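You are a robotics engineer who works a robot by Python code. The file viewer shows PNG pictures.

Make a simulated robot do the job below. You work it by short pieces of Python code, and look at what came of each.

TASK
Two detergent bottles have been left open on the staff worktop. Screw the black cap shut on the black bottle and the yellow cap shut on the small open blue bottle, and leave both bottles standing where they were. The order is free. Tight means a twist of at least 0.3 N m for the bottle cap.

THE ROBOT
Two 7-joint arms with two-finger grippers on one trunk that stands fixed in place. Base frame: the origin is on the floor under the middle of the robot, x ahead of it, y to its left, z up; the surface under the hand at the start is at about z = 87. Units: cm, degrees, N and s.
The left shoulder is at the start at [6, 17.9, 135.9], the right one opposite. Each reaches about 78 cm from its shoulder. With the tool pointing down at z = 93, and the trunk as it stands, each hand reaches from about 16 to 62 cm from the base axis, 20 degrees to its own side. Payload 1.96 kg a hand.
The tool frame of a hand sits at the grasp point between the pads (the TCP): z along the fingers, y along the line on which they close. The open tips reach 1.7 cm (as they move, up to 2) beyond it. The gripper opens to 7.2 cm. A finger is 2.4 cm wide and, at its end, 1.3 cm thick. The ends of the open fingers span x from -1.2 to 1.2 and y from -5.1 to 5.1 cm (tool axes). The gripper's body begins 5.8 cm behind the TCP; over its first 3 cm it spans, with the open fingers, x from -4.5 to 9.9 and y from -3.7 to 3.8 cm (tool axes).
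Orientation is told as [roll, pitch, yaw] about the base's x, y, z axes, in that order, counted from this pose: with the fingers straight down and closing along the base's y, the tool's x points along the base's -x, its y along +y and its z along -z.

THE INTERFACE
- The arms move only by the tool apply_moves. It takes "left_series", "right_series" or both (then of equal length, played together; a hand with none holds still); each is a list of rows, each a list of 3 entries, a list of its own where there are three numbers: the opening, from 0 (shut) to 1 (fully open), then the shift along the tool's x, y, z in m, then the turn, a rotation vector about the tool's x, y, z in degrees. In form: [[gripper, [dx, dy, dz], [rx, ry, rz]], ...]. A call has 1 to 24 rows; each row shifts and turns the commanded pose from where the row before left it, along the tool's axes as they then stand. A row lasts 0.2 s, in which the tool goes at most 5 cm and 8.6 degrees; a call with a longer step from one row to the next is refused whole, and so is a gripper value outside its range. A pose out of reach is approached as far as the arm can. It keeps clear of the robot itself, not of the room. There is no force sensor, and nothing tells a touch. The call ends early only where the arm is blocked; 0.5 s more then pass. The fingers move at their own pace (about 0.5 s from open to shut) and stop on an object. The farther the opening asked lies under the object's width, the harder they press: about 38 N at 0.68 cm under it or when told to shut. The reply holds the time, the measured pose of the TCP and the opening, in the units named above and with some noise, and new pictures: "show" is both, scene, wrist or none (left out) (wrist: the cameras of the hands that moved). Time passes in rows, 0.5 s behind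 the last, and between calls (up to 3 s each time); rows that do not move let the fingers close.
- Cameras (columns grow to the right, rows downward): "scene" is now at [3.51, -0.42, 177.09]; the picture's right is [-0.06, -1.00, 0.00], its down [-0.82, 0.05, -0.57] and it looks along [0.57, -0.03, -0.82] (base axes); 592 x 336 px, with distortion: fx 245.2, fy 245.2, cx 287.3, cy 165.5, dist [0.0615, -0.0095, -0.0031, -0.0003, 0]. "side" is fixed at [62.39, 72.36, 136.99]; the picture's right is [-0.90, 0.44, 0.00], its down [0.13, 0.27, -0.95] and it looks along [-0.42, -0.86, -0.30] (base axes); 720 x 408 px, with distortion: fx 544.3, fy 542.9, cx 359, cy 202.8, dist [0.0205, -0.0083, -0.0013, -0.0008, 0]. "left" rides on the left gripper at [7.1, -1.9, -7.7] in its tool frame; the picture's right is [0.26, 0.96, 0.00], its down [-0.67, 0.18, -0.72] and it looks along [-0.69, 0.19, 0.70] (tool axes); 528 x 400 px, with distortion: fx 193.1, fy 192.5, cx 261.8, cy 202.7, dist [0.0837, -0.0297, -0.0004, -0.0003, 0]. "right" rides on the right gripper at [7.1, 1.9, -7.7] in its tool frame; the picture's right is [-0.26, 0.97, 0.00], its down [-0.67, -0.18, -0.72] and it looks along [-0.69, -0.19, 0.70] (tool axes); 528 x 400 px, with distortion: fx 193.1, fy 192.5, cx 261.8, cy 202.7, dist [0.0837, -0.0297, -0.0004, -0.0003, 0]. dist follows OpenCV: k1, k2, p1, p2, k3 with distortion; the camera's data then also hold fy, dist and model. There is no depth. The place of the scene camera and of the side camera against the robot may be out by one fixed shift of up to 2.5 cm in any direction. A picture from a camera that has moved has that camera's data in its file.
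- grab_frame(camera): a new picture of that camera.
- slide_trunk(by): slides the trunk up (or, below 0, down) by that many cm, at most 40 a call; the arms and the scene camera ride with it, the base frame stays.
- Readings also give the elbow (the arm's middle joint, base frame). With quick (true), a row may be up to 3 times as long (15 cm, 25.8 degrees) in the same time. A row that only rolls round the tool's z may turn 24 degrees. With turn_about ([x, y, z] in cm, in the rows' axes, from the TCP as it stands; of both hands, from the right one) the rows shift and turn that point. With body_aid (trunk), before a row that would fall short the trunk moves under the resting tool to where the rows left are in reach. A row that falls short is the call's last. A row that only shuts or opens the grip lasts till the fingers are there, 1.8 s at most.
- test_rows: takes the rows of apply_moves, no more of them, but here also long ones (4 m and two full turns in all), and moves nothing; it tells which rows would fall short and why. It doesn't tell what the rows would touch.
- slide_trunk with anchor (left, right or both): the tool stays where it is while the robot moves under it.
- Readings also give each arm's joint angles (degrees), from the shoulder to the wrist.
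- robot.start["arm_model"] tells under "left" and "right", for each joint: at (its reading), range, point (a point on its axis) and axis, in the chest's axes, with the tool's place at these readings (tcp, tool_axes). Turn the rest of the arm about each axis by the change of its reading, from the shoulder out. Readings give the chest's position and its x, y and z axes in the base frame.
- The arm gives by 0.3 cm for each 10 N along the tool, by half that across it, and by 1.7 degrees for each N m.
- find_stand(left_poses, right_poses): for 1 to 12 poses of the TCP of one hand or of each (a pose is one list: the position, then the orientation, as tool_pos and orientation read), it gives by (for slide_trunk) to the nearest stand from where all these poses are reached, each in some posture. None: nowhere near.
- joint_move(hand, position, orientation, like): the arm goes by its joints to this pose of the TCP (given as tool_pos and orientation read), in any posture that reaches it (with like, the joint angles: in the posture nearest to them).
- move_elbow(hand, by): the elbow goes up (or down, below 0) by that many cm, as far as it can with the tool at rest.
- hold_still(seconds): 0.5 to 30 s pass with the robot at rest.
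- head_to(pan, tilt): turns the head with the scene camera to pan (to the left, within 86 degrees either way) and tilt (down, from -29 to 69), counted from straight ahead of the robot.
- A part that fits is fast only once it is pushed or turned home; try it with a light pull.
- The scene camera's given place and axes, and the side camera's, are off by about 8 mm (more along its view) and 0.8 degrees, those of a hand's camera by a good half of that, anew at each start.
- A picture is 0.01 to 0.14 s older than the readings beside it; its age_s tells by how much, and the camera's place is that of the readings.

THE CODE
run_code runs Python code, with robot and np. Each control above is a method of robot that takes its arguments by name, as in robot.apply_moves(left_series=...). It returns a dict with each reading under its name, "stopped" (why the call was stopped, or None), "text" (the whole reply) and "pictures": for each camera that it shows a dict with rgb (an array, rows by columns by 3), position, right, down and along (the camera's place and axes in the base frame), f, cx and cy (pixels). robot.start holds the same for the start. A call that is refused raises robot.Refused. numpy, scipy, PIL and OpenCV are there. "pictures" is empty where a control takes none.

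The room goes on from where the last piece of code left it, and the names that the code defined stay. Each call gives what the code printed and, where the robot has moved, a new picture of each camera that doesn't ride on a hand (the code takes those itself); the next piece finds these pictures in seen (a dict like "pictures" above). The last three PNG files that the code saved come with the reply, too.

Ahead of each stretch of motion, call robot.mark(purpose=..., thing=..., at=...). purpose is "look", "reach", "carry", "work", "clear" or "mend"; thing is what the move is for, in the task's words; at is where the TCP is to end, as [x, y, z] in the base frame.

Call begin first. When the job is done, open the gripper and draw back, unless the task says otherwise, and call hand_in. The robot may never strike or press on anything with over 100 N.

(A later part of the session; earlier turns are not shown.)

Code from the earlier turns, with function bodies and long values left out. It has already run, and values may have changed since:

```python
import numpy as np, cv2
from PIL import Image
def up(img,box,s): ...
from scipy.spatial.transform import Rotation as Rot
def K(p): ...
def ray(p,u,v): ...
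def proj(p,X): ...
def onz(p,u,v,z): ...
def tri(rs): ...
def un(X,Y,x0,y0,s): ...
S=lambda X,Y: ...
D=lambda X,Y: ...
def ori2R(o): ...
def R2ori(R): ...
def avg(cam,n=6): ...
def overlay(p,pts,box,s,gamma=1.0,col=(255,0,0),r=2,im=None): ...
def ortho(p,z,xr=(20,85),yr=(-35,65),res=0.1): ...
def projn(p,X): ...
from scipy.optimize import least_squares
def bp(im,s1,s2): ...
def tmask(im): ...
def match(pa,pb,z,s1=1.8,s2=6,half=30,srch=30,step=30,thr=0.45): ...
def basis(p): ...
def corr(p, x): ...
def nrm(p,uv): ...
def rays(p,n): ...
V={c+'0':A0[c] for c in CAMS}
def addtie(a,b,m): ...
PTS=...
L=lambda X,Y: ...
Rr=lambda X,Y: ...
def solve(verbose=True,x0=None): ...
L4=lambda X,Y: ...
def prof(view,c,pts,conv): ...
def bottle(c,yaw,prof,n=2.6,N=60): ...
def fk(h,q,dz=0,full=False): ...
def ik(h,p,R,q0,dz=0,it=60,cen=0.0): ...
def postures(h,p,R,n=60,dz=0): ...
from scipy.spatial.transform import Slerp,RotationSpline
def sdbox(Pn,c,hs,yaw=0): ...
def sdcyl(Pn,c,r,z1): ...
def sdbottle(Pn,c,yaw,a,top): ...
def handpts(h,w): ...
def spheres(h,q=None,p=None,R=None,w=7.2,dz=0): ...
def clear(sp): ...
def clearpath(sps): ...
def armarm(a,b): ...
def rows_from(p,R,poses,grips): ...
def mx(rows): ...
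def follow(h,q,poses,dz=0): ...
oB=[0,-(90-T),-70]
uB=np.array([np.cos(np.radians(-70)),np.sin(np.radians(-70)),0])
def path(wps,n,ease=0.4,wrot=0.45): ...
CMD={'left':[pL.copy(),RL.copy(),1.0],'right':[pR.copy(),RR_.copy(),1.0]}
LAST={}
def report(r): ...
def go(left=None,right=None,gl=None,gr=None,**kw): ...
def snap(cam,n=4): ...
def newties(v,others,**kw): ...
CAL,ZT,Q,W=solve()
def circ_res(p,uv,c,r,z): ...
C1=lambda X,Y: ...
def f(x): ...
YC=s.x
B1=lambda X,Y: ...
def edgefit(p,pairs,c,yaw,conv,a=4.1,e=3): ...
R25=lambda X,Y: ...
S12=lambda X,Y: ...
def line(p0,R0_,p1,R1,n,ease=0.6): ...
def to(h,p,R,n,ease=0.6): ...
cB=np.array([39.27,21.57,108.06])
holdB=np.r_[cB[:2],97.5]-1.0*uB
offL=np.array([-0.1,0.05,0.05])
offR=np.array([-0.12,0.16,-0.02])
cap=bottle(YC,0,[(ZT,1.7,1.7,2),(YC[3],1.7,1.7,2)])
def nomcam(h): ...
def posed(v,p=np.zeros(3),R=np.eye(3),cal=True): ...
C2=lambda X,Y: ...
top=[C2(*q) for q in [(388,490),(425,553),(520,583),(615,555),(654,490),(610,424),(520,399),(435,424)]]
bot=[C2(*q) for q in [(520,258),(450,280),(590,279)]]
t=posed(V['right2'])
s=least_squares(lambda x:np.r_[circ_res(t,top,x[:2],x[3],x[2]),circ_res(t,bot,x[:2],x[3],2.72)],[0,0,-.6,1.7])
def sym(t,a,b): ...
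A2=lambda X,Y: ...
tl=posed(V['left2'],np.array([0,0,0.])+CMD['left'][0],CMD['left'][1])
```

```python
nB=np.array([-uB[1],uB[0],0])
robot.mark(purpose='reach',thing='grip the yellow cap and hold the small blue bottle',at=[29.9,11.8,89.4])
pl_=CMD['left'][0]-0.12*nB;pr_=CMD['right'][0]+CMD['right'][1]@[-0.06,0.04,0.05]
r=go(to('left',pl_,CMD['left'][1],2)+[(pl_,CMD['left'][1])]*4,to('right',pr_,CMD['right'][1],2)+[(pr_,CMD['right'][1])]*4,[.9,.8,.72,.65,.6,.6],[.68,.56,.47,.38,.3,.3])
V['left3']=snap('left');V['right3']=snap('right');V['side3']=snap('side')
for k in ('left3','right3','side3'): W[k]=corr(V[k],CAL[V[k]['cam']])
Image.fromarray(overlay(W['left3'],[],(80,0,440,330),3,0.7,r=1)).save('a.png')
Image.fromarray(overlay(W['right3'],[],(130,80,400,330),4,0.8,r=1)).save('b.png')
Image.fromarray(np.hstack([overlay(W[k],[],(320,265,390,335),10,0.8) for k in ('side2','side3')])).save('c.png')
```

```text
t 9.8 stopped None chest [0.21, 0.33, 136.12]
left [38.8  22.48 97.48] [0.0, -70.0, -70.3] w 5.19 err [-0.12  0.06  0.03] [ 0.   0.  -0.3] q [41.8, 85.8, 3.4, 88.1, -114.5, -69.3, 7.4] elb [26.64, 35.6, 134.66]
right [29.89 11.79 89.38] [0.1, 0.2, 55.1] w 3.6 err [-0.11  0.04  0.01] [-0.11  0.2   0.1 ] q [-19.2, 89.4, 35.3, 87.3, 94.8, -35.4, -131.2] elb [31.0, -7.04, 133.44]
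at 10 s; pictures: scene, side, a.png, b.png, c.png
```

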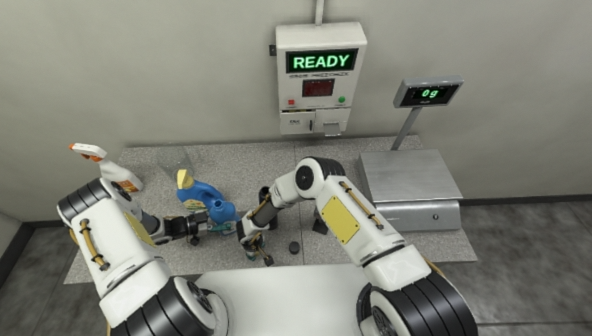

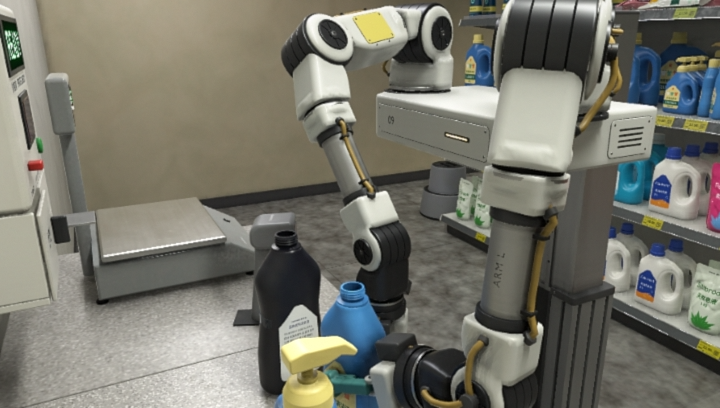

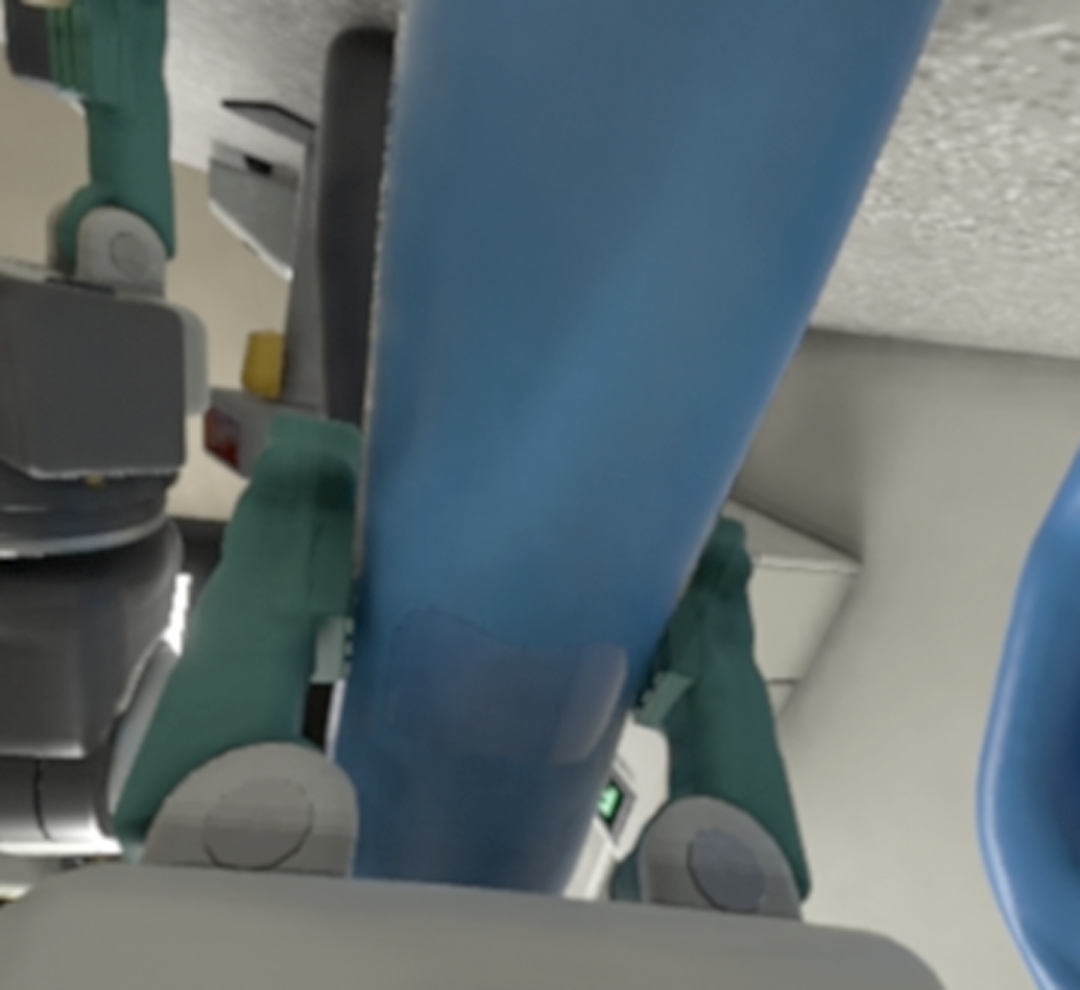

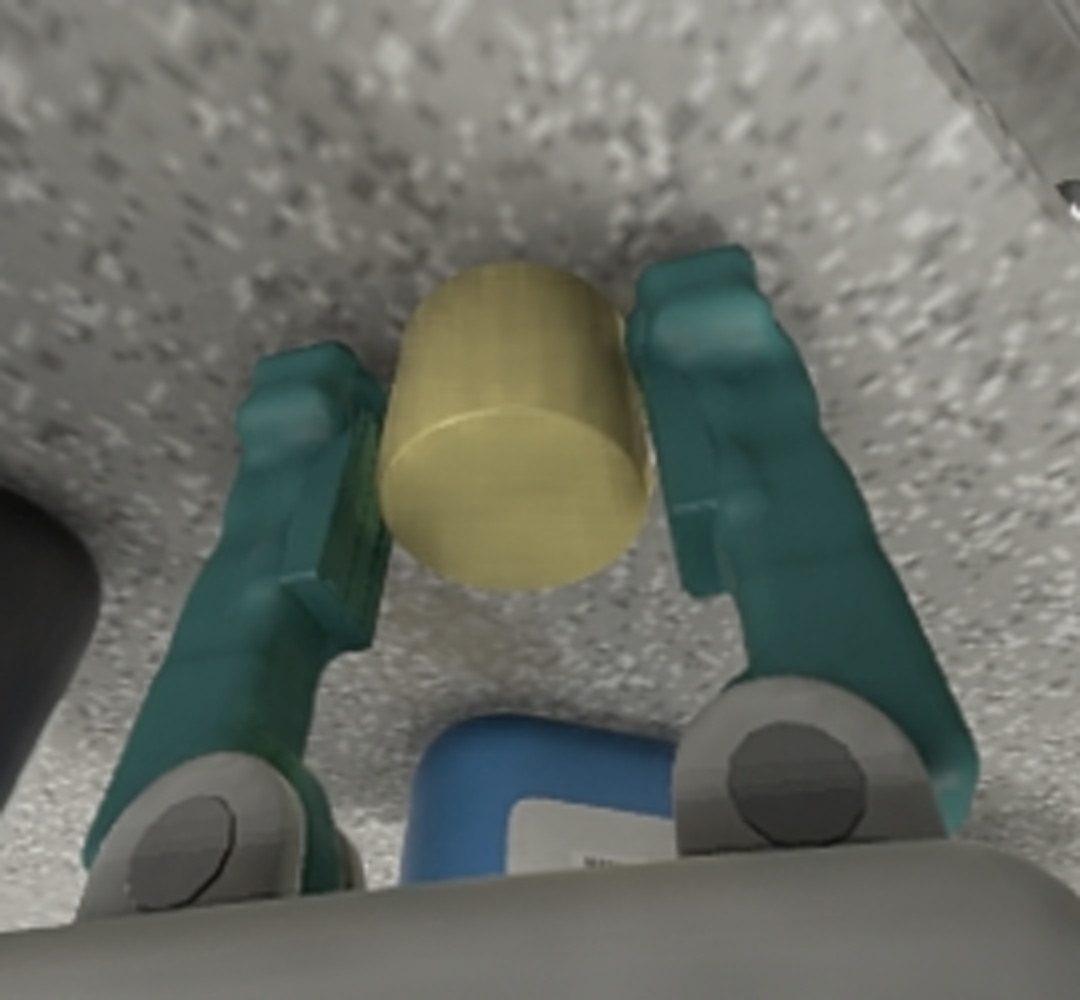

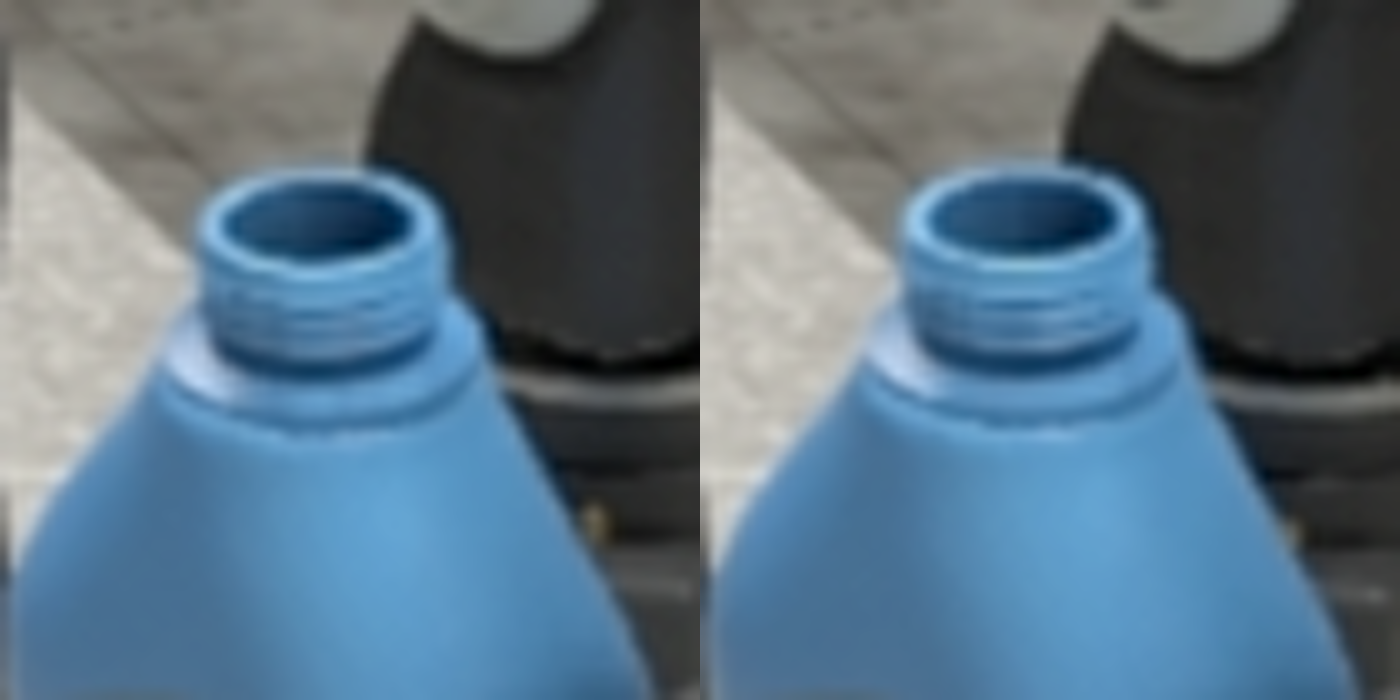

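```python
p0=CMD['right'][0];hov=np.array([39.2,21.55,114.3])
pr=path([(0,p0,[0,0,55]),(0.45,[30.2,12.3,105],[0,0,57]),(0.72,[33.3,15.6,113.6],[0,0,60]),(1,hov,[0,0,62])],14,0.6)
fr=follow('right',LAST['right_joint angles'],pr);print(fr[-1][0].round(0),clearpath([spheres('right',q,w=3.6) for q,e in fr]))
capS=lambda p:np.array([[p[0],p[1],p[2]-1.2,2.2]]);print(clearpath([capS(p) for p,_ in pr[1:]]))
print(min(armarm(spheres('left',LAST['left_joint angles'],w=5.2),spheres('right',q,w=3.6)) for q,e in fr))
rr=rows_from(*CMD['right'][:2],pr,[0.3]*14);print(mx(rr),robot.test_rows(right_series=rr)['text'])
robot.mark(purpose='carry',thing='yellow cap',at=hov.tolist())
r=go(right=pr)
V['right4']=snap('right');V['side4']=snap('side');V['scene4']=snap('scene')
for k in ('right4','side4','scene4'): W[k]=corr(V[k],CAL[V[k]['cam']])
Image.fromarray(overlay(W['right4'],[],(200,70,330,240),7,0.8,r=1)).save('a.png')
Image.fromarray(overlay(W['right4'],[],(0,0,528,400),2,0.8,r=1)).save('b.png')
Image.fromarray(overlay(W['side4'],[],(300,190,410,320),8,0.8)).save('c.png')
```

```text
[ -18.   71.   58.   71.  120.  -69. -164.] {'table': (1.5, 0), 'blue': (4.2, 12), 'black': (3.8, 0), 'pump': (10.7, 13), 'scanner': (13.8, 0), 'cup': (27.2, 0), 'kcap': (9.2, 0)}
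{'table': (1.3, 0), 'blue': (2.6, 11), 'black': (5.8, 0), 'pump': (9.5, 12), 'scanner': (18.6, 0), 'cup': (27.0, 12), 'kcap': (10.0, 0)}
4.842407918919511
(np.float64(3.85), np.float64(1.17)) every row is in reach
t 13.1 stopped None chest [0.25, 0.17, 135.79]
left [38.79 22.49 97.48] [0.0, -69.9, -70.3] w 5.19 err [-0.13  0.07  0.03] [ 0.09  0.03 -0.3 ] q [41.8, 85.1, 3.5, 88.8, -114.4, -69.2, 7.3] elb [26.39, 35.93, 134.83]
right [ 39.01  21.72 114.16] [-0.2, 0.2, 61.9] w 3.6 err [-0.19  0.17 -0.14] [-0.27 -0.08 -0.1 ] q [-17.9, 71.0, 58.7, 71.9, 119.6, -68.7, -163.2] elb [30.0, -7.19, 143.03]
at 13 s; pictures: scene, side, a.png, b.png, c.png
```

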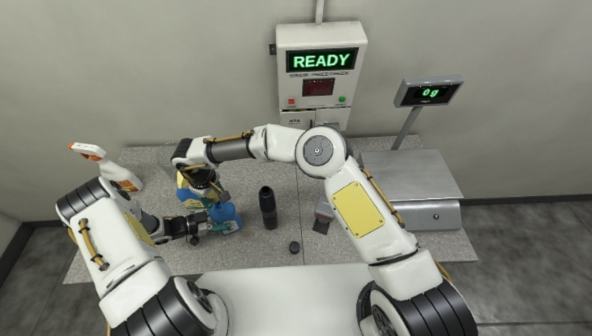

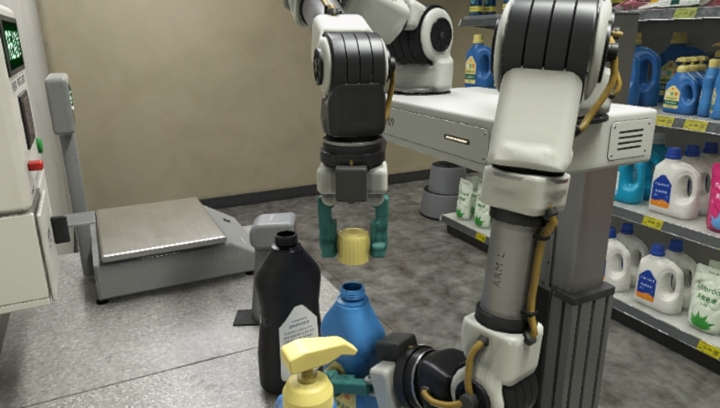

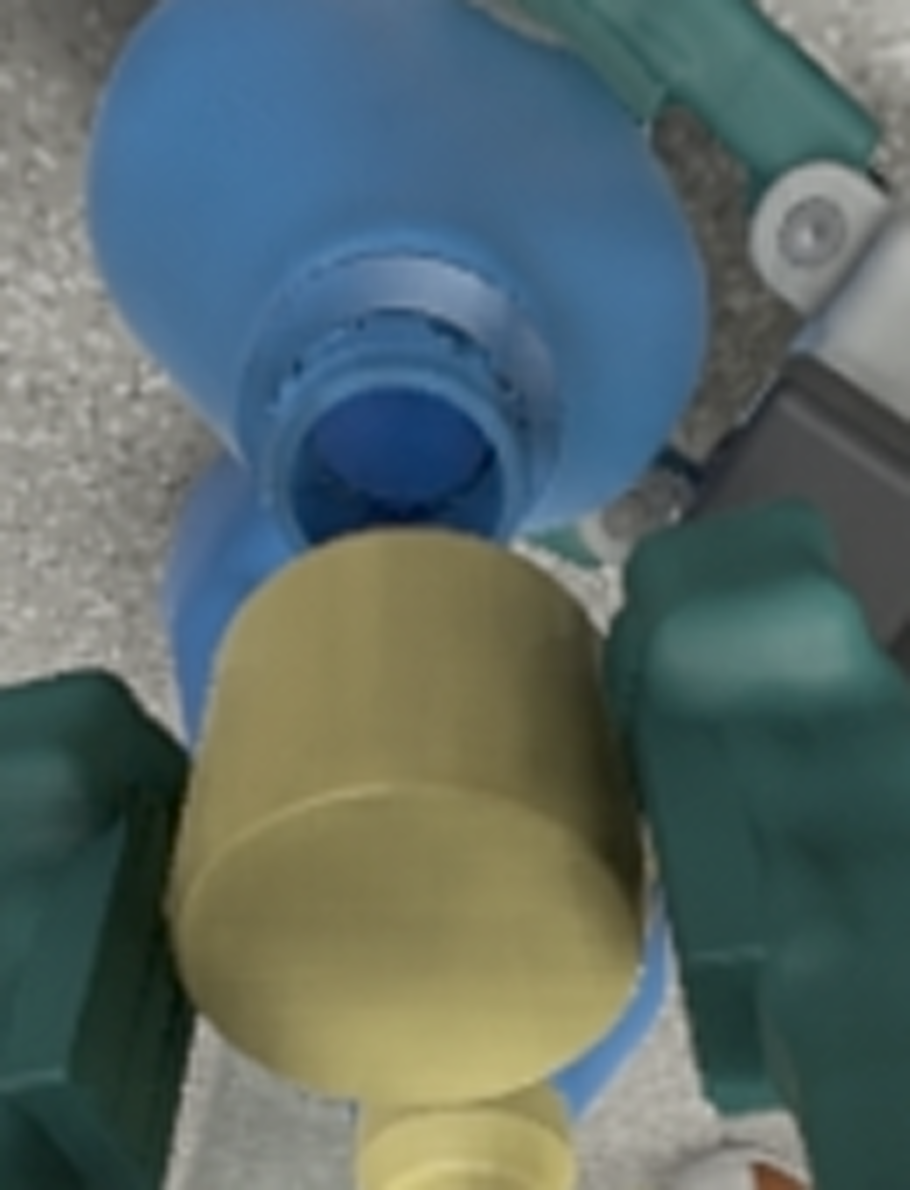

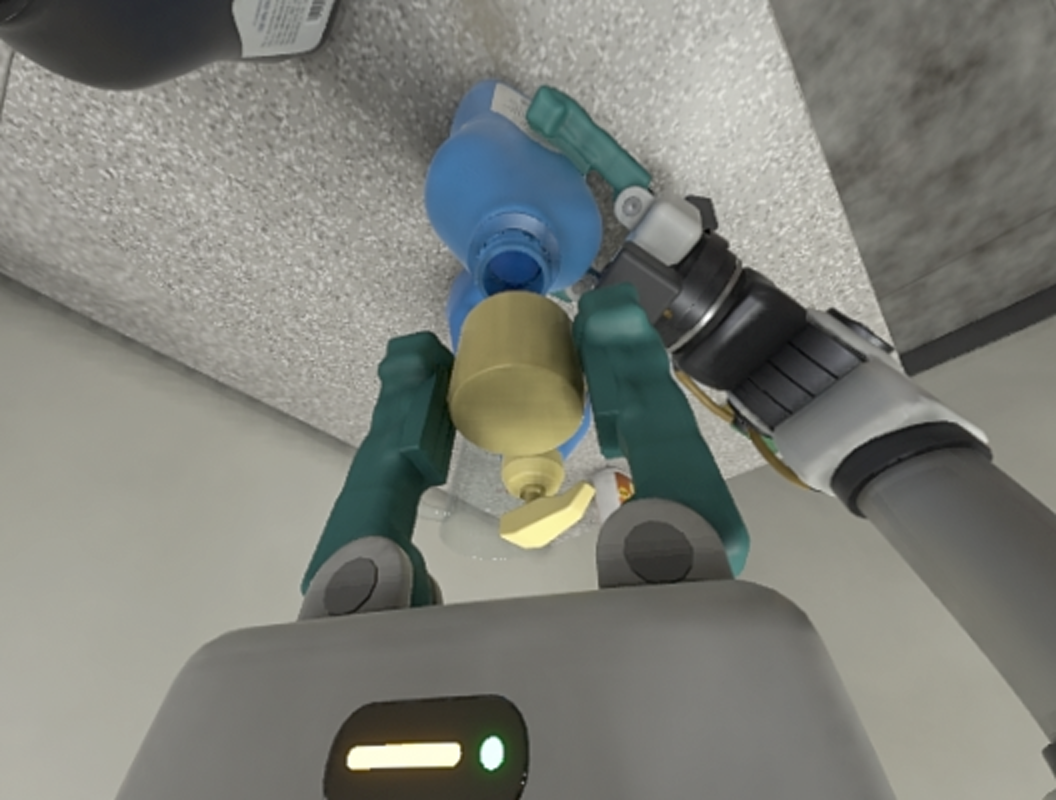

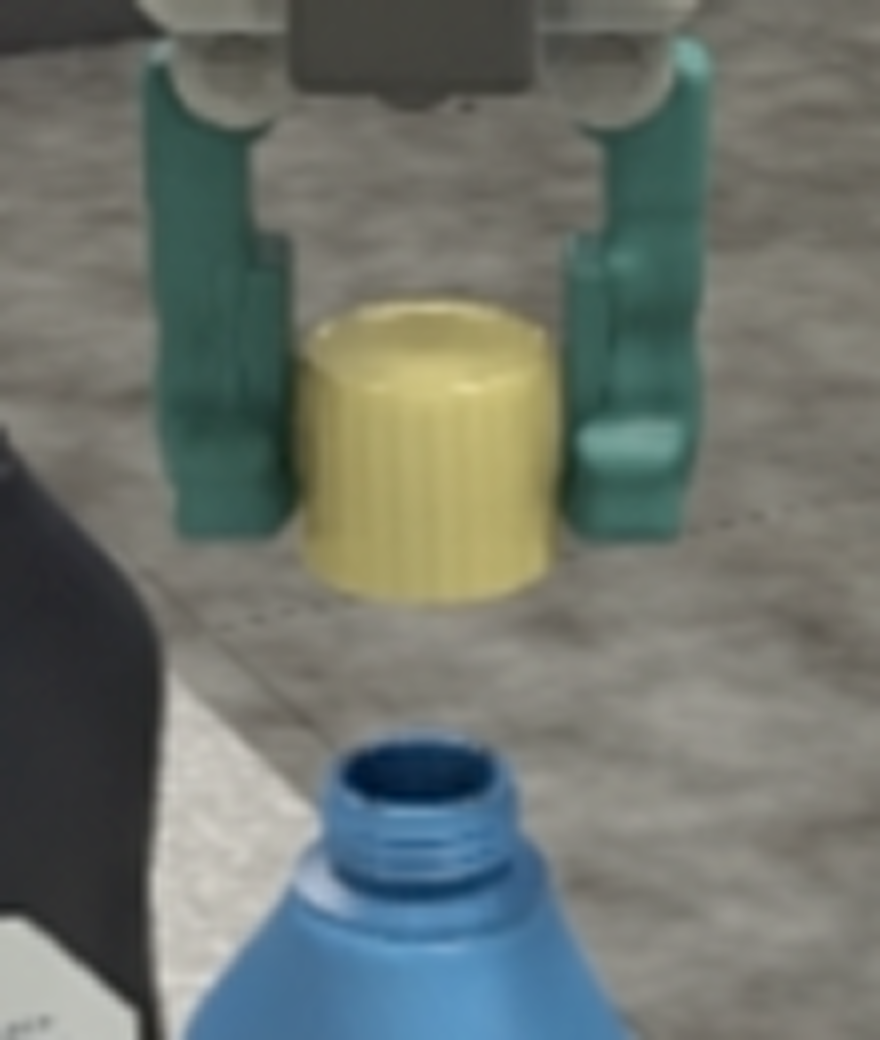

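```python
def ring_res(p,uv,c,r):
    # pixel distance of points to the projected horizontal circle
    t=np.linspace(0,2*np.pi,360,endpoint=False);q=projn(p,np.stack([c[0]+r*np.cos(t),c[1]+r*np.sin(t),np.full(360,c[2])],1))[0];out=[]
    for w in uv:
        i=np.linalg.norm(q-w,axis=1).argmin();tn=q[(i+1)%360]-q[i-1];tn/=np.linalg.norm(tn);d=np.array(w)-q[i];out.append(d[0]*tn[1]-d[1]*tn[0])
    return np.array(out)
C4=lambda X,Y:un(X,Y,200,70,7);D4=lambda X,Y:un(X,Y,300,190,8)
nk_r=[C4(*q) for q in [(290,495),(300,445),(335,405),(395,385),(455,400),(490,440),(503,495),(305,540),(498,535)]]
cb_r=[C4(*q) for q in [(415,527),(330,541),(260,592),(510,549),(580,610)]]
ct_r=[C4(*q) for q in [(178,925),(230,843),(320,795),(410,784),(520,806),(605,868),(642,940),(590,1045),(500,1092),(400,1103),(300,1082),(215,1015)]]
nk_s=[D4(*q) for q in [(340,772),(420,744),(500,772),(420,803)]]
ct_s=[D4(*q) for q in [(301,350),(430,299),(558,350),(430,394)]]
cb_s=[D4(*q) for q in [(430,604),(303,550),(555,550)]]
def align(vr,vs,nk_r,cb_r,ct_r,nk_s,cb_s,ct_s,gap,cx=0.0):
    pw,Rw=CMD['right'][:2];tr=posed(V[vr],pw,Rw);sd=W[vs]
    def f(x):
        s2=dict(sd);s2['position']=sd['position']+x[12:15]
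        nk,ct,cb=x[0:3],x[3:6],x[6:9]
        return np.r_[ring_res(tr,nk_r,nk,x[9]),ring_res(sd if 0 else s2,nk_s,nk,x[9]),ring_res(tr,ct_r,ct,x[10]),ring_res(s2,ct_s,ct,x[10]),ring_res(tr,cb_r,cb,x[11]),ring_res(s2,cb_s,cb,x[11]),
                     x[12:15]/0.3*0.3,(x[11]-x[10]-0.0)/0.03*0.3,(Rw.T@(cb-pw))[1]/0.1*0.3,((Rw.T@(cb-pw))[0]-cx)/0.1*0.3]
    s=least_squares(f,np.r_[pw-[0,0,2.75+gap],pw+[0,0,.45],pw-[0,0,2.75],1.1,1.68,1.7,0,0,0]);x=s.x
    print('rms',np.sqrt(np.mean(s.fun**2)).round(2),'radii',x[9:12].round(2),'side shift',x[12:].round(2))
    for n,c in (('neck',x[:3]),('cap top',x[3:6]),('cap bottom',x[6:9])): print(n,c.round(2),'tool',(Rw.T@(c-pw)).round(2))
    return x[:3],x[3:6],x[6:9]
nk,ct,cb=align('right4','side4',nk_r,cb_r,ct_r,nk_s,cb_s,ct_s,3.5)
newties('right4',['scene0','left0','right0','right1','side0'])
PTS['blue2']=[('right4',projn(posed(V['right4'],*CMD['right'][:2]),nk)[0]),('side4',D4(420,773))]
CAL,ZT,Q,W=solve()
nk,ct,cb=align('right4','side4',nk_r,cb_r,ct_r,nk_s,cb_s,ct_s,3.5)
```

```text
rms 0.37 radii [1.16 1.74 1.75] side shift [ 0.2  -0.29 -0.26]
neck [ 39.41  21.39 107.89] tool [ 0.04 -0.26  6.41]
cap top [ 39.44  21.78 114.57] tool [-0.32 -0.1  -0.27]
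cap bottom [ 39.37  21.68 111.42] tool [-0.2  -0.09  2.88]
right4 scene0 72 0.72 [-0.06  0.09  0.  ] [0.03 0.04 0.  ]
right4 left0 37 0.76 [-0.05  0.05  0.  ] [0.03 0.05 0.  ]
right4 right0 65 0.85 [-0.05  0.08  0.  ] [0.02 0.04 0.  ]
right4 right1 6 0.75 [-0.1   0.17  0.  ] [0.02 0.04 0.  ]
scene [-0.98 -0.73 -0.43 -0.05 -0.7   0.11] sd [0.19 0.2  0.12 0.11 0.11 0.08]
side [-0.8   1.48 -0.81  0.25 -0.05  0.53] sd [0.17 0.16 0.21 0.09 0.13 0.08]
left [ 0.45 -0.06  0.25  0.24  0.25  0.23] sd [0.04 0.1  0.06 0.07 0.09 0.07]
right [ 0.3  -0.04  0.38  0.21 -0.24 -0.04] sd [0.04 0.09 0.05 0.06 0.07 0.07]
z 86.8 0.07
{'hinge': array([ 0.83,  2.54, -4.84]), 'tip': array([1.16, 4.89, 1.79]), 'tipc': array([-0.04,  4.67,  1.67]), 'tipe': array([1.17, 4.54, 1.55])}
blue [ 39.25  21.55 108.11] [0.08 0.08 0.13]
black [ 41.97   6.55 110.15] [0.13 0.21 0.15]
blue2 [ 39.18  21.45 108.07] [0.09 0.08 0.14]
{'prior': 0.5, ('scene0', 'side0'): 0.1, ('scene0', 'left0'): 0.1, ('scene0', 'right0'): 0.4, ('side0', 'left0'): 0.2, ('side0', 'right0'): 0.1, ('left0', 'right0'): 0.1, ('right1', 'scene0'): 0.3, ('right1', 'left0'): 0.2, ('right1', 'scene1'): 0.2, ('left1', 'right0'): 0.4, ('left1', 'left0'): 0.5, ('scene1', 'scene0'): 0.1, ('side1', 'side0'): 0.0, ('right4', 'scene0'): 0.1, ('right4', 'left0'): 0.3, ('right4', 'right0'): 0.2, ('right4', 'right1'): 0.4, 'hinge': 0.4, 'tip': 0.6, 'tipc': 0.5, 'tipe': 0.4, 'blue': 0.6, 'black': 0.6, 'blue2': 0.0}
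rms 0.38 radii [1.16 1.73 1.75] side shift [ 0.11 -0.3  -0.23]
neck [ 39.4   21.45 108.01] tool [-0.01 -0.22  6.29]
cap top [ 39.43  21.84 114.67] tool [-0.37 -0.07 -0.37]
cap bottom [ 39.37  21.74 111.53] tool [-0.25 -0.06  2.77]
at 13 s; pictures: none, as the robot has not moved
```

```python
pw,Rw=CMD['right'][:2]
capoff=np.array([-0.2,-0.03,0]);axis=pw+Rw@[0.01,-0.2,0];print(axis)
def over(axis,z,yaw): 
    R=ori2R([0,0,yaw]);return np.r_[axis[:2],z]-R@capoff,R
zseat=pw[2]-3.52-1.0
pr=[over(axis,pw[2]-d,y) for d,y in zip([0.4,1.2,2.2,3.0,3.5,3.9,4.25,4.52],[63,64,65,66,66,66,66,66])]
fr=follow('right',LAST['right_joint angles'],pr);print(fr[-1][0].round(0))
robot.mark(purpose='carry',thing='yellow cap',at=pr[-1][0].round(1).tolist())
r=go(right=pr)
V['right5']=snap('right');V['side5']=snap('side')
for k in ('right5','side5'): W[k]=corr(V[k],CAL[V[k]['cam']])
Image.fromarray(overlay(W['right5'],[],(200,70,330,240),6,0.8,r=1)).save('a.png')
Image.fromarray(np.hstack([overlay(W[k],[],(300,190,410,320),7,0.8) for k in ('side4','side5')])).save('c.png')
def track(a,b,box,m=60):
    x0,y0,x1,y1=box;t=a['rgb'][y0:y1,x0:x1].astype(np.float32);X0,Y0=max(0,x0-m),max(0,y0-m)
    c=cv2.matchTemplate(b['rgb'][Y0:y1+m,X0:x1+m].astype(np.float32),t,cv2.TM_CCOEFF_NORMED);k,l=np.unravel_index(c.argmax(),c.shape)
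    dk=0.5*(c[k-1,l]-c[k+1,l])/(c[k-1,l]-2*c[k,l]+c[k+1,l]);dl=0.5*(c[k,l-1]-c[k,l+1])/(c[k,l-1]-2*c[k,l]+c[k,l+1])
    return np.array([X0+l+dl-x0,Y0+k+dk-y0,c[k,l]]).round(2)
print('cap',track(V['side4'],V['side5'],(334,224,374,250)),'expected',proj(W['side4'],[ct+pr[-1][0]-pw])-proj(W['side4'],[ct]))
print('bottle',track(V['side4'],V['side5'],(318,312,392,335),5))
```

```text
[ 39.3718948   21.44727621 114.3       ]
[ -19.   76.   56.   70.  117.  -65. -168.]
t 15.0 stopped None chest [0.26, 0.17, 135.79]
left [38.83 22.52 97.47] [-0.8, -70.0, -69.4] w 5.19 err [-0.09  0.1   0.02] [-0.09  0.26 -0.15] q [41.8, 85.1, 3.4, 88.7, -114.5, -69.3, 7.6] elb [26.42, 35.74, 134.58]
right [ 39.29  21.23 109.8 ] [0.1, 0.0, 65.9] w 3.6 err [ 0.03 -0.05  0.02] [ 0.04  0.09 -0.1 ] q [-18.5, 76.0, 56.7, 70.7, 116.4, -64.9, -166.8] elb [30.44, -6.77, 140.56]
cap [-1.63 35.23  0.95] expected [[-1.00324429 36.52230127]]
bottle [ 0.08 -0.01  0.99]
at 15 s; pictures: scene, side, a.png, c.png
```

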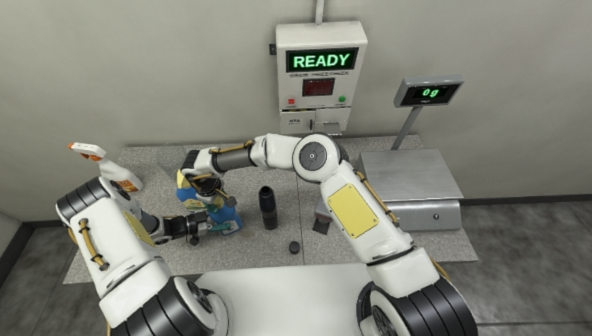

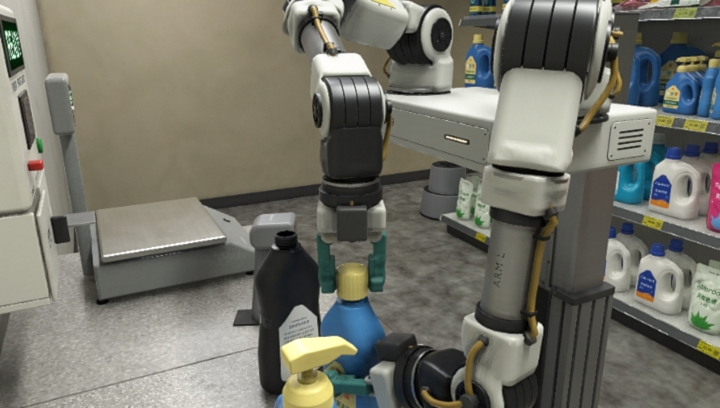

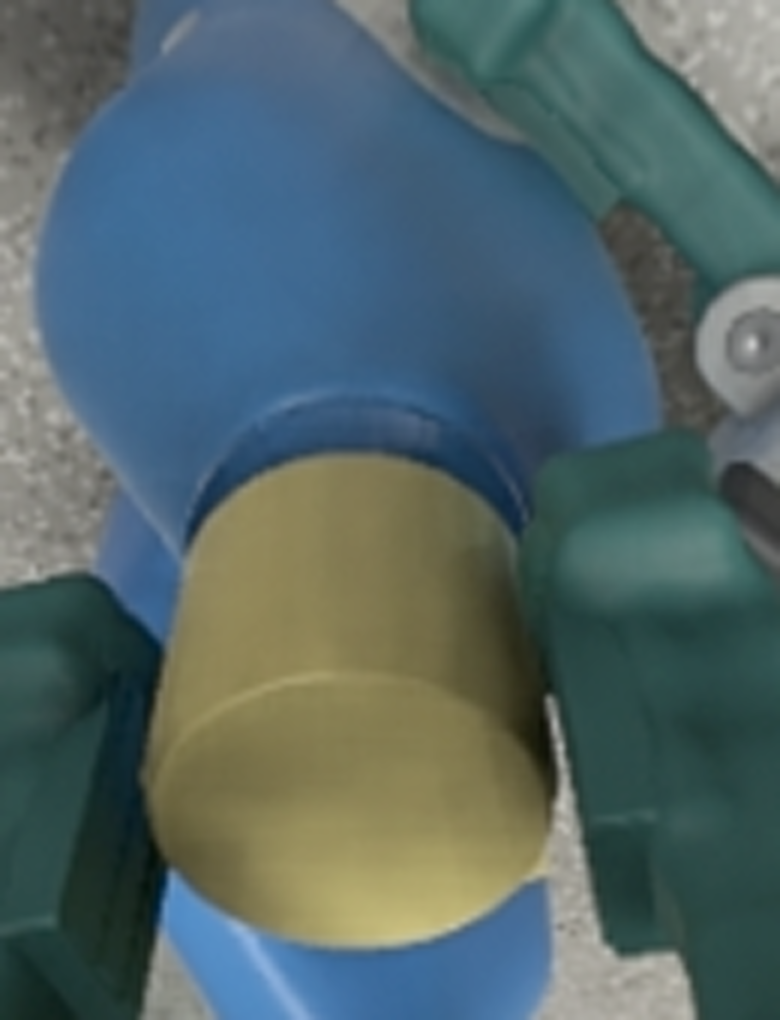

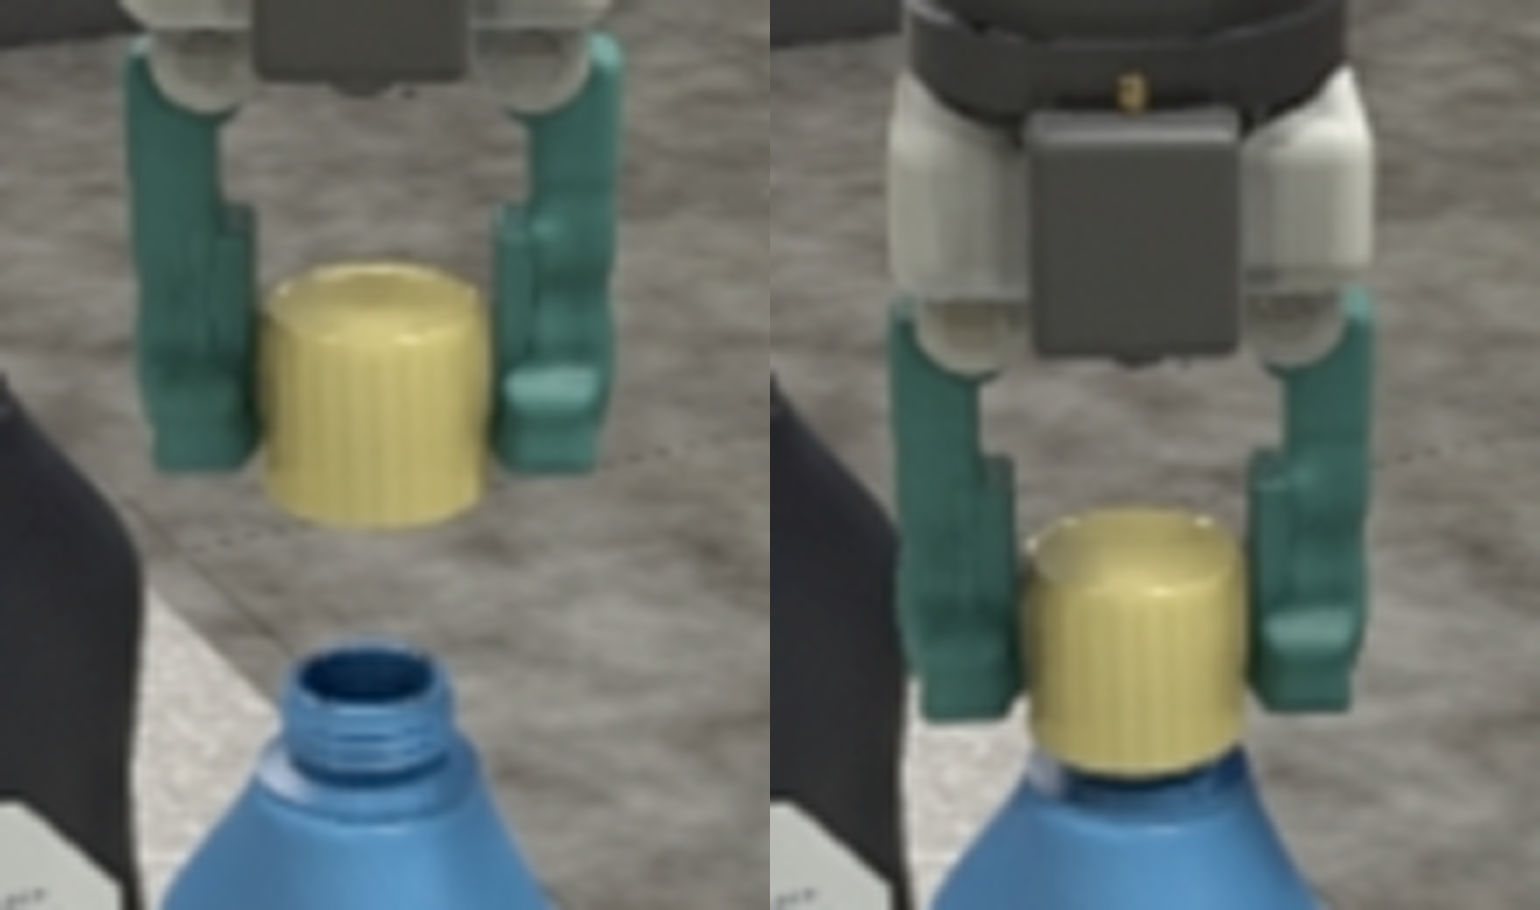

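```python
z=CMD['right'][0][2]
pr=[over(axis,z-0.18,66),over(axis,z-0.3,66)]
robot.mark(purpose='work',thing='yellow cap',at=pr[-1][0].round(1).tolist())
r=go(right=pr)
V['right6']=snap('right');V['side6']=snap('side')
for k in ('right6','side6'): W[k]=corr(V[k],CAL[V[k]['cam']])
print('cap',track(V['side5'],V['side6'],(338,260,366,302),6),'hand',track(V['side5'],V['side6'],(315,200,390,250),6),'expected',proj(W['side4'],[axis*[1,1,0]+[0,0,109]])-proj(W['side4'],[axis*[1,1,0]+[0,0,109.3]]))
print('bottle',track(V['side5'],V['side6'],(318,312,392,335),5))
print('cap in hand',track(V['right5'],V['right6'],(235,170,285,225),6))
Image.fromarray(np.hstack([overlay(W[k],[],(200,70,330,240),6,0.8) for k in ('right5','right6')])).save('a.png')
Image.fromarray(np.hstack([overlay(W[k],[],(315,240,390,320),10,0.8) for k in ('side5','side6')])).save('c.png')
```

```text
t 15.5 stopped None chest [0.25, 0.16, 135.8]
left [38.84 22.53 97.46] [-0.8, -70.0, -69.4] w 5.19 err [-0.08  0.11  0.01] [-0.09  0.26 -0.15] q [41.7, 85.1, 3.4, 88.6, -114.5, -69.3, 7.7] elb [26.42, 35.74, 134.58]
right [ 39.28  21.32 109.73] [0.1, 0.0, 65.9] w 3.6 err [0.02 0.04 0.25] [ 0.04  0.09 -0.1 ] q [-18.5, 76.2, 56.7, 70.6, 116.3, -64.8, -166.8] elb [30.15, -6.7, 140.79]
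cap [-0.36  1.18  0.97] hand [-0.22  1.51  0.98] expected [[0.03547158 2.38766881]]
bottle [ 0.04 -0.07  1.  ]
cap in hand [-0.03 -0.09  1.  ]
at 16 s; pictures: scene, side, a.png, c.png
```

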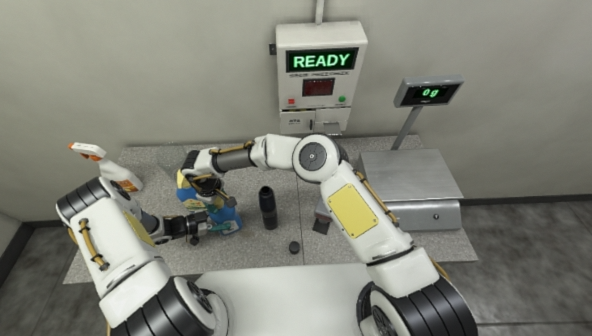

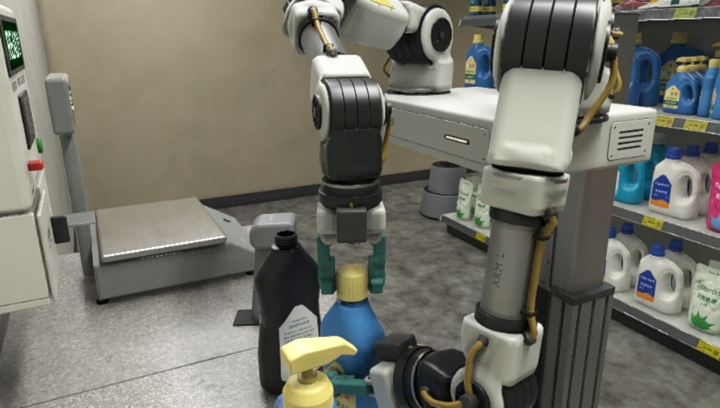

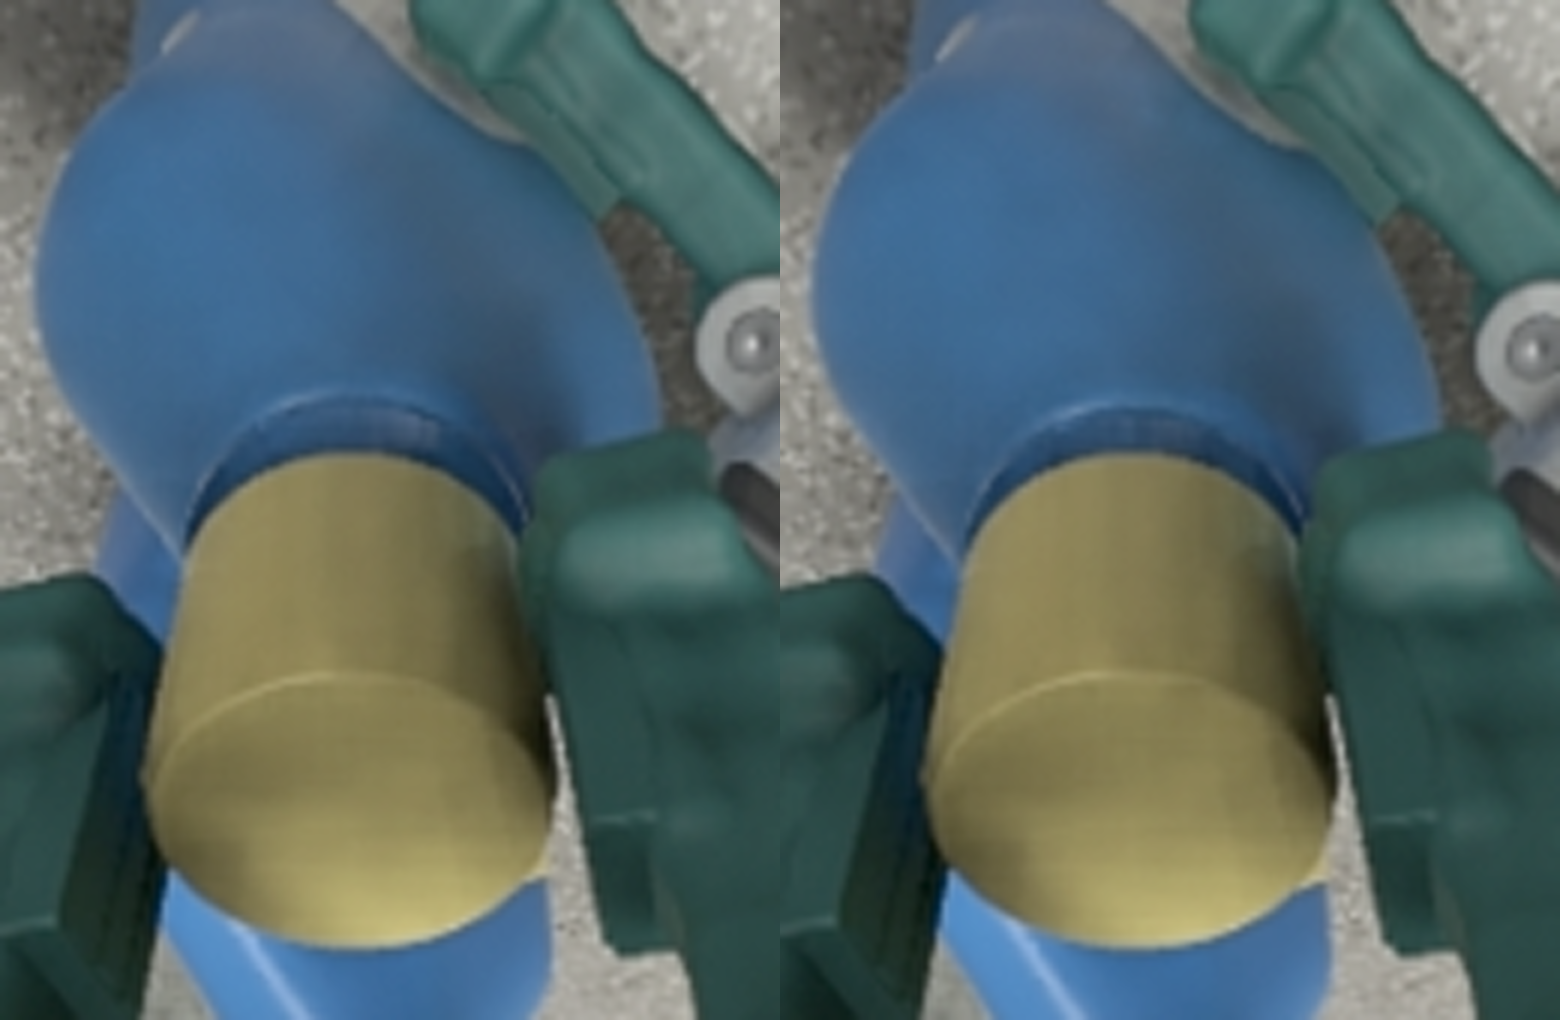

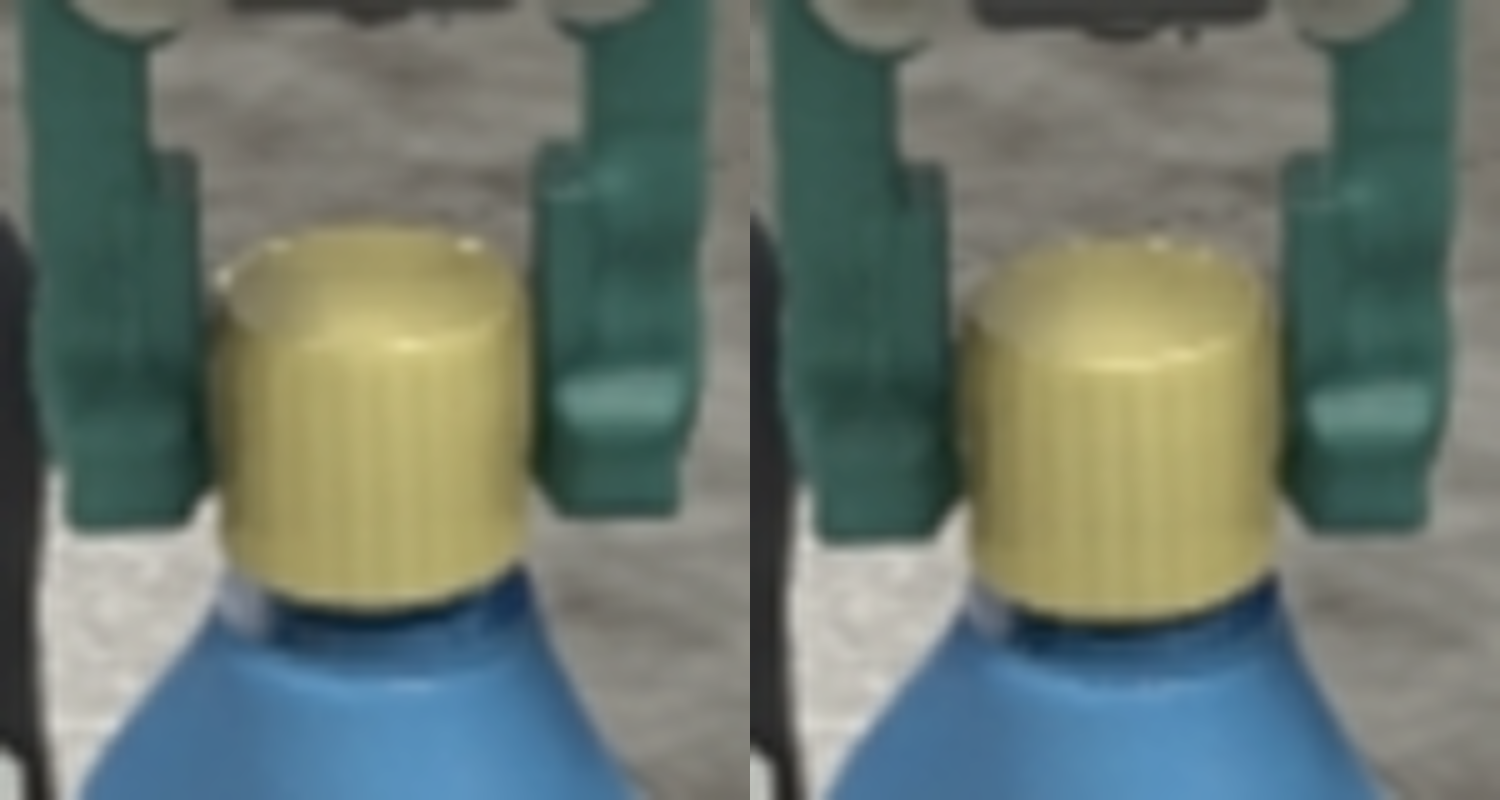

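```python
V['side7']=snap('side');V['right7']=snap('right')
print(V['right5']['position'],V['right6']['position'],V['right7']['position'])
print('cap',track(V['side5'],V['side7'],(338,260,366,302),6),'hand',track(V['side5'],V['side7'],(315,200,390,250),6))
print('collar',track(V['right5'],V['right6'],(240,125,280,142),6),track(V['right5'],V['right7'],(240,125,280,142),6))
z0=CMD['right'][0][2]
tw=[over(axis,z0-0.3*a/360,66-a) for a in np.arange(1,17)*20.5]
fr=follow('right',LAST['right_joint angles'],tw);print(fr[-1][0].round(0),clearpath([spheres('right',q,w=3.6) for q,e in fr]))
print(min(armarm(spheres('left',LAST['left_joint angles'],w=5.2),spheres('right',q,w=3.6)) for q,e in fr))
rr=rows_from(*CMD['right'][:2],tw,[0.3]*16);print(mx(rr),robot.test_rows(right_series=rr)['text'])
```

```text
[ 34.49  15.69 117.45] [ 34.49  15.66 117.38] [ 34.49  15.66 117.38]
cap [-0.36  1.19  0.97] hand [-0.22  1.51  0.98]
collar [2.17 1.13 0.89] [2.12 1.12 0.89]
[-40.  62.  15.  69. 163. -50. 141.] {'table': (20.4, 15), 'blue': (0.3, 9), 'black': (6.5, 14), 'pump': (5.4, 7), 'scanner': (21.9, 15), 'cup': (23.1, 10), 'kcap': (26.7, 13)}
3.3812356582943885
(np.float64(0.07), np.float64(20.5)) every row is in reach
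at 16 s; pictures: scene, side
```

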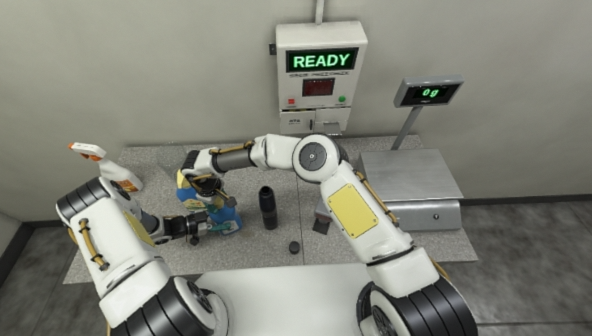

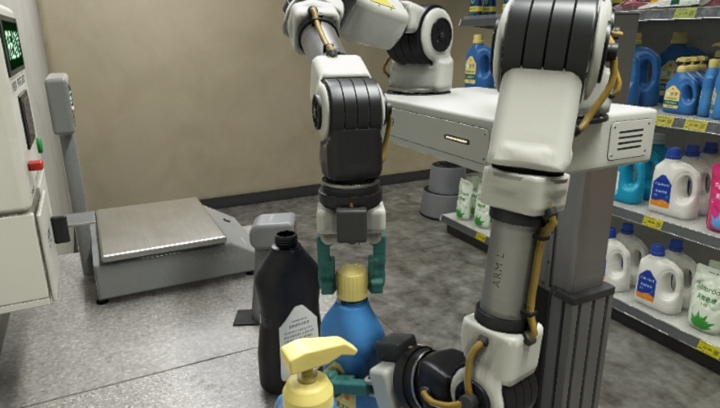

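```python
V['left7']=snap('left')
TW={'a':0,'z0':z0,'yaw0':66,'pitch':0.3}
def twist(steps,**kw):
    a=TW['a']+np.cumsum(steps)
    ps=[over(axis,TW['z0']-TW['pitch']*x/360,TW['yaw0']-x) for x in a]
    r=go(right=ps,**kw);TW['a']=a[-1];print('turned',TW['a']);return r
robot.mark(purpose='work',thing='yellow cap',at=[39.4,21.4,109.3])
try: r=twist([10,18,22,22,22,22,22,22,22,18])
except robot.Refused as e: print('refused',e)
V['side8']=snap('side');V['right8']=snap('right');V['left8']=snap('left')
print('bottle',track(V['side7'],V['side8'],(318,318,392,335),5),'left cam bg',track(V['left7'],V['left8'],(330,120,400,220),8))
Image.fromarray(np.hstack([overlay(V[k],[],(200,70,330,240),6,0.8) for k in ('right7','right8')])).save('a.png')
Image.fromarray(np.hstack([overlay(V[k],[],(315,240,390,320),10,0.8) for k in ('side7','side8')])).save('c.png')
```

```text
t 18.1 stopped None chest [0.2, 0.2, 135.84]
left [38.82 22.47 97.48] [-0.2, -69.7, -70.0] w 5.19 err [-0.1   0.05  0.03] [ 0.26  0.17 -0.19] q [41.6, 85.0, 3.4, 88.9, -114.3, -68.9, 7.4] elb [26.67, 35.79, 134.98]
right [ 39.43  21.64 109.41] [-0.1, 0.1, -134.1] w 3.6 err [-0.1   0.07  0.1 ] [ 0.14  0.   -0.1 ] q [-30.4, 65.9, 32.6, 69.6, 142.9, -54.3, 22.7] elb [27.21, -3.08, 144.24]
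turned 200
bottle [0.14 0.15 0.94] left cam bg [0.17 0.41 1.  ]
at 18 s; pictures: scene, side, a.png, c.png
```

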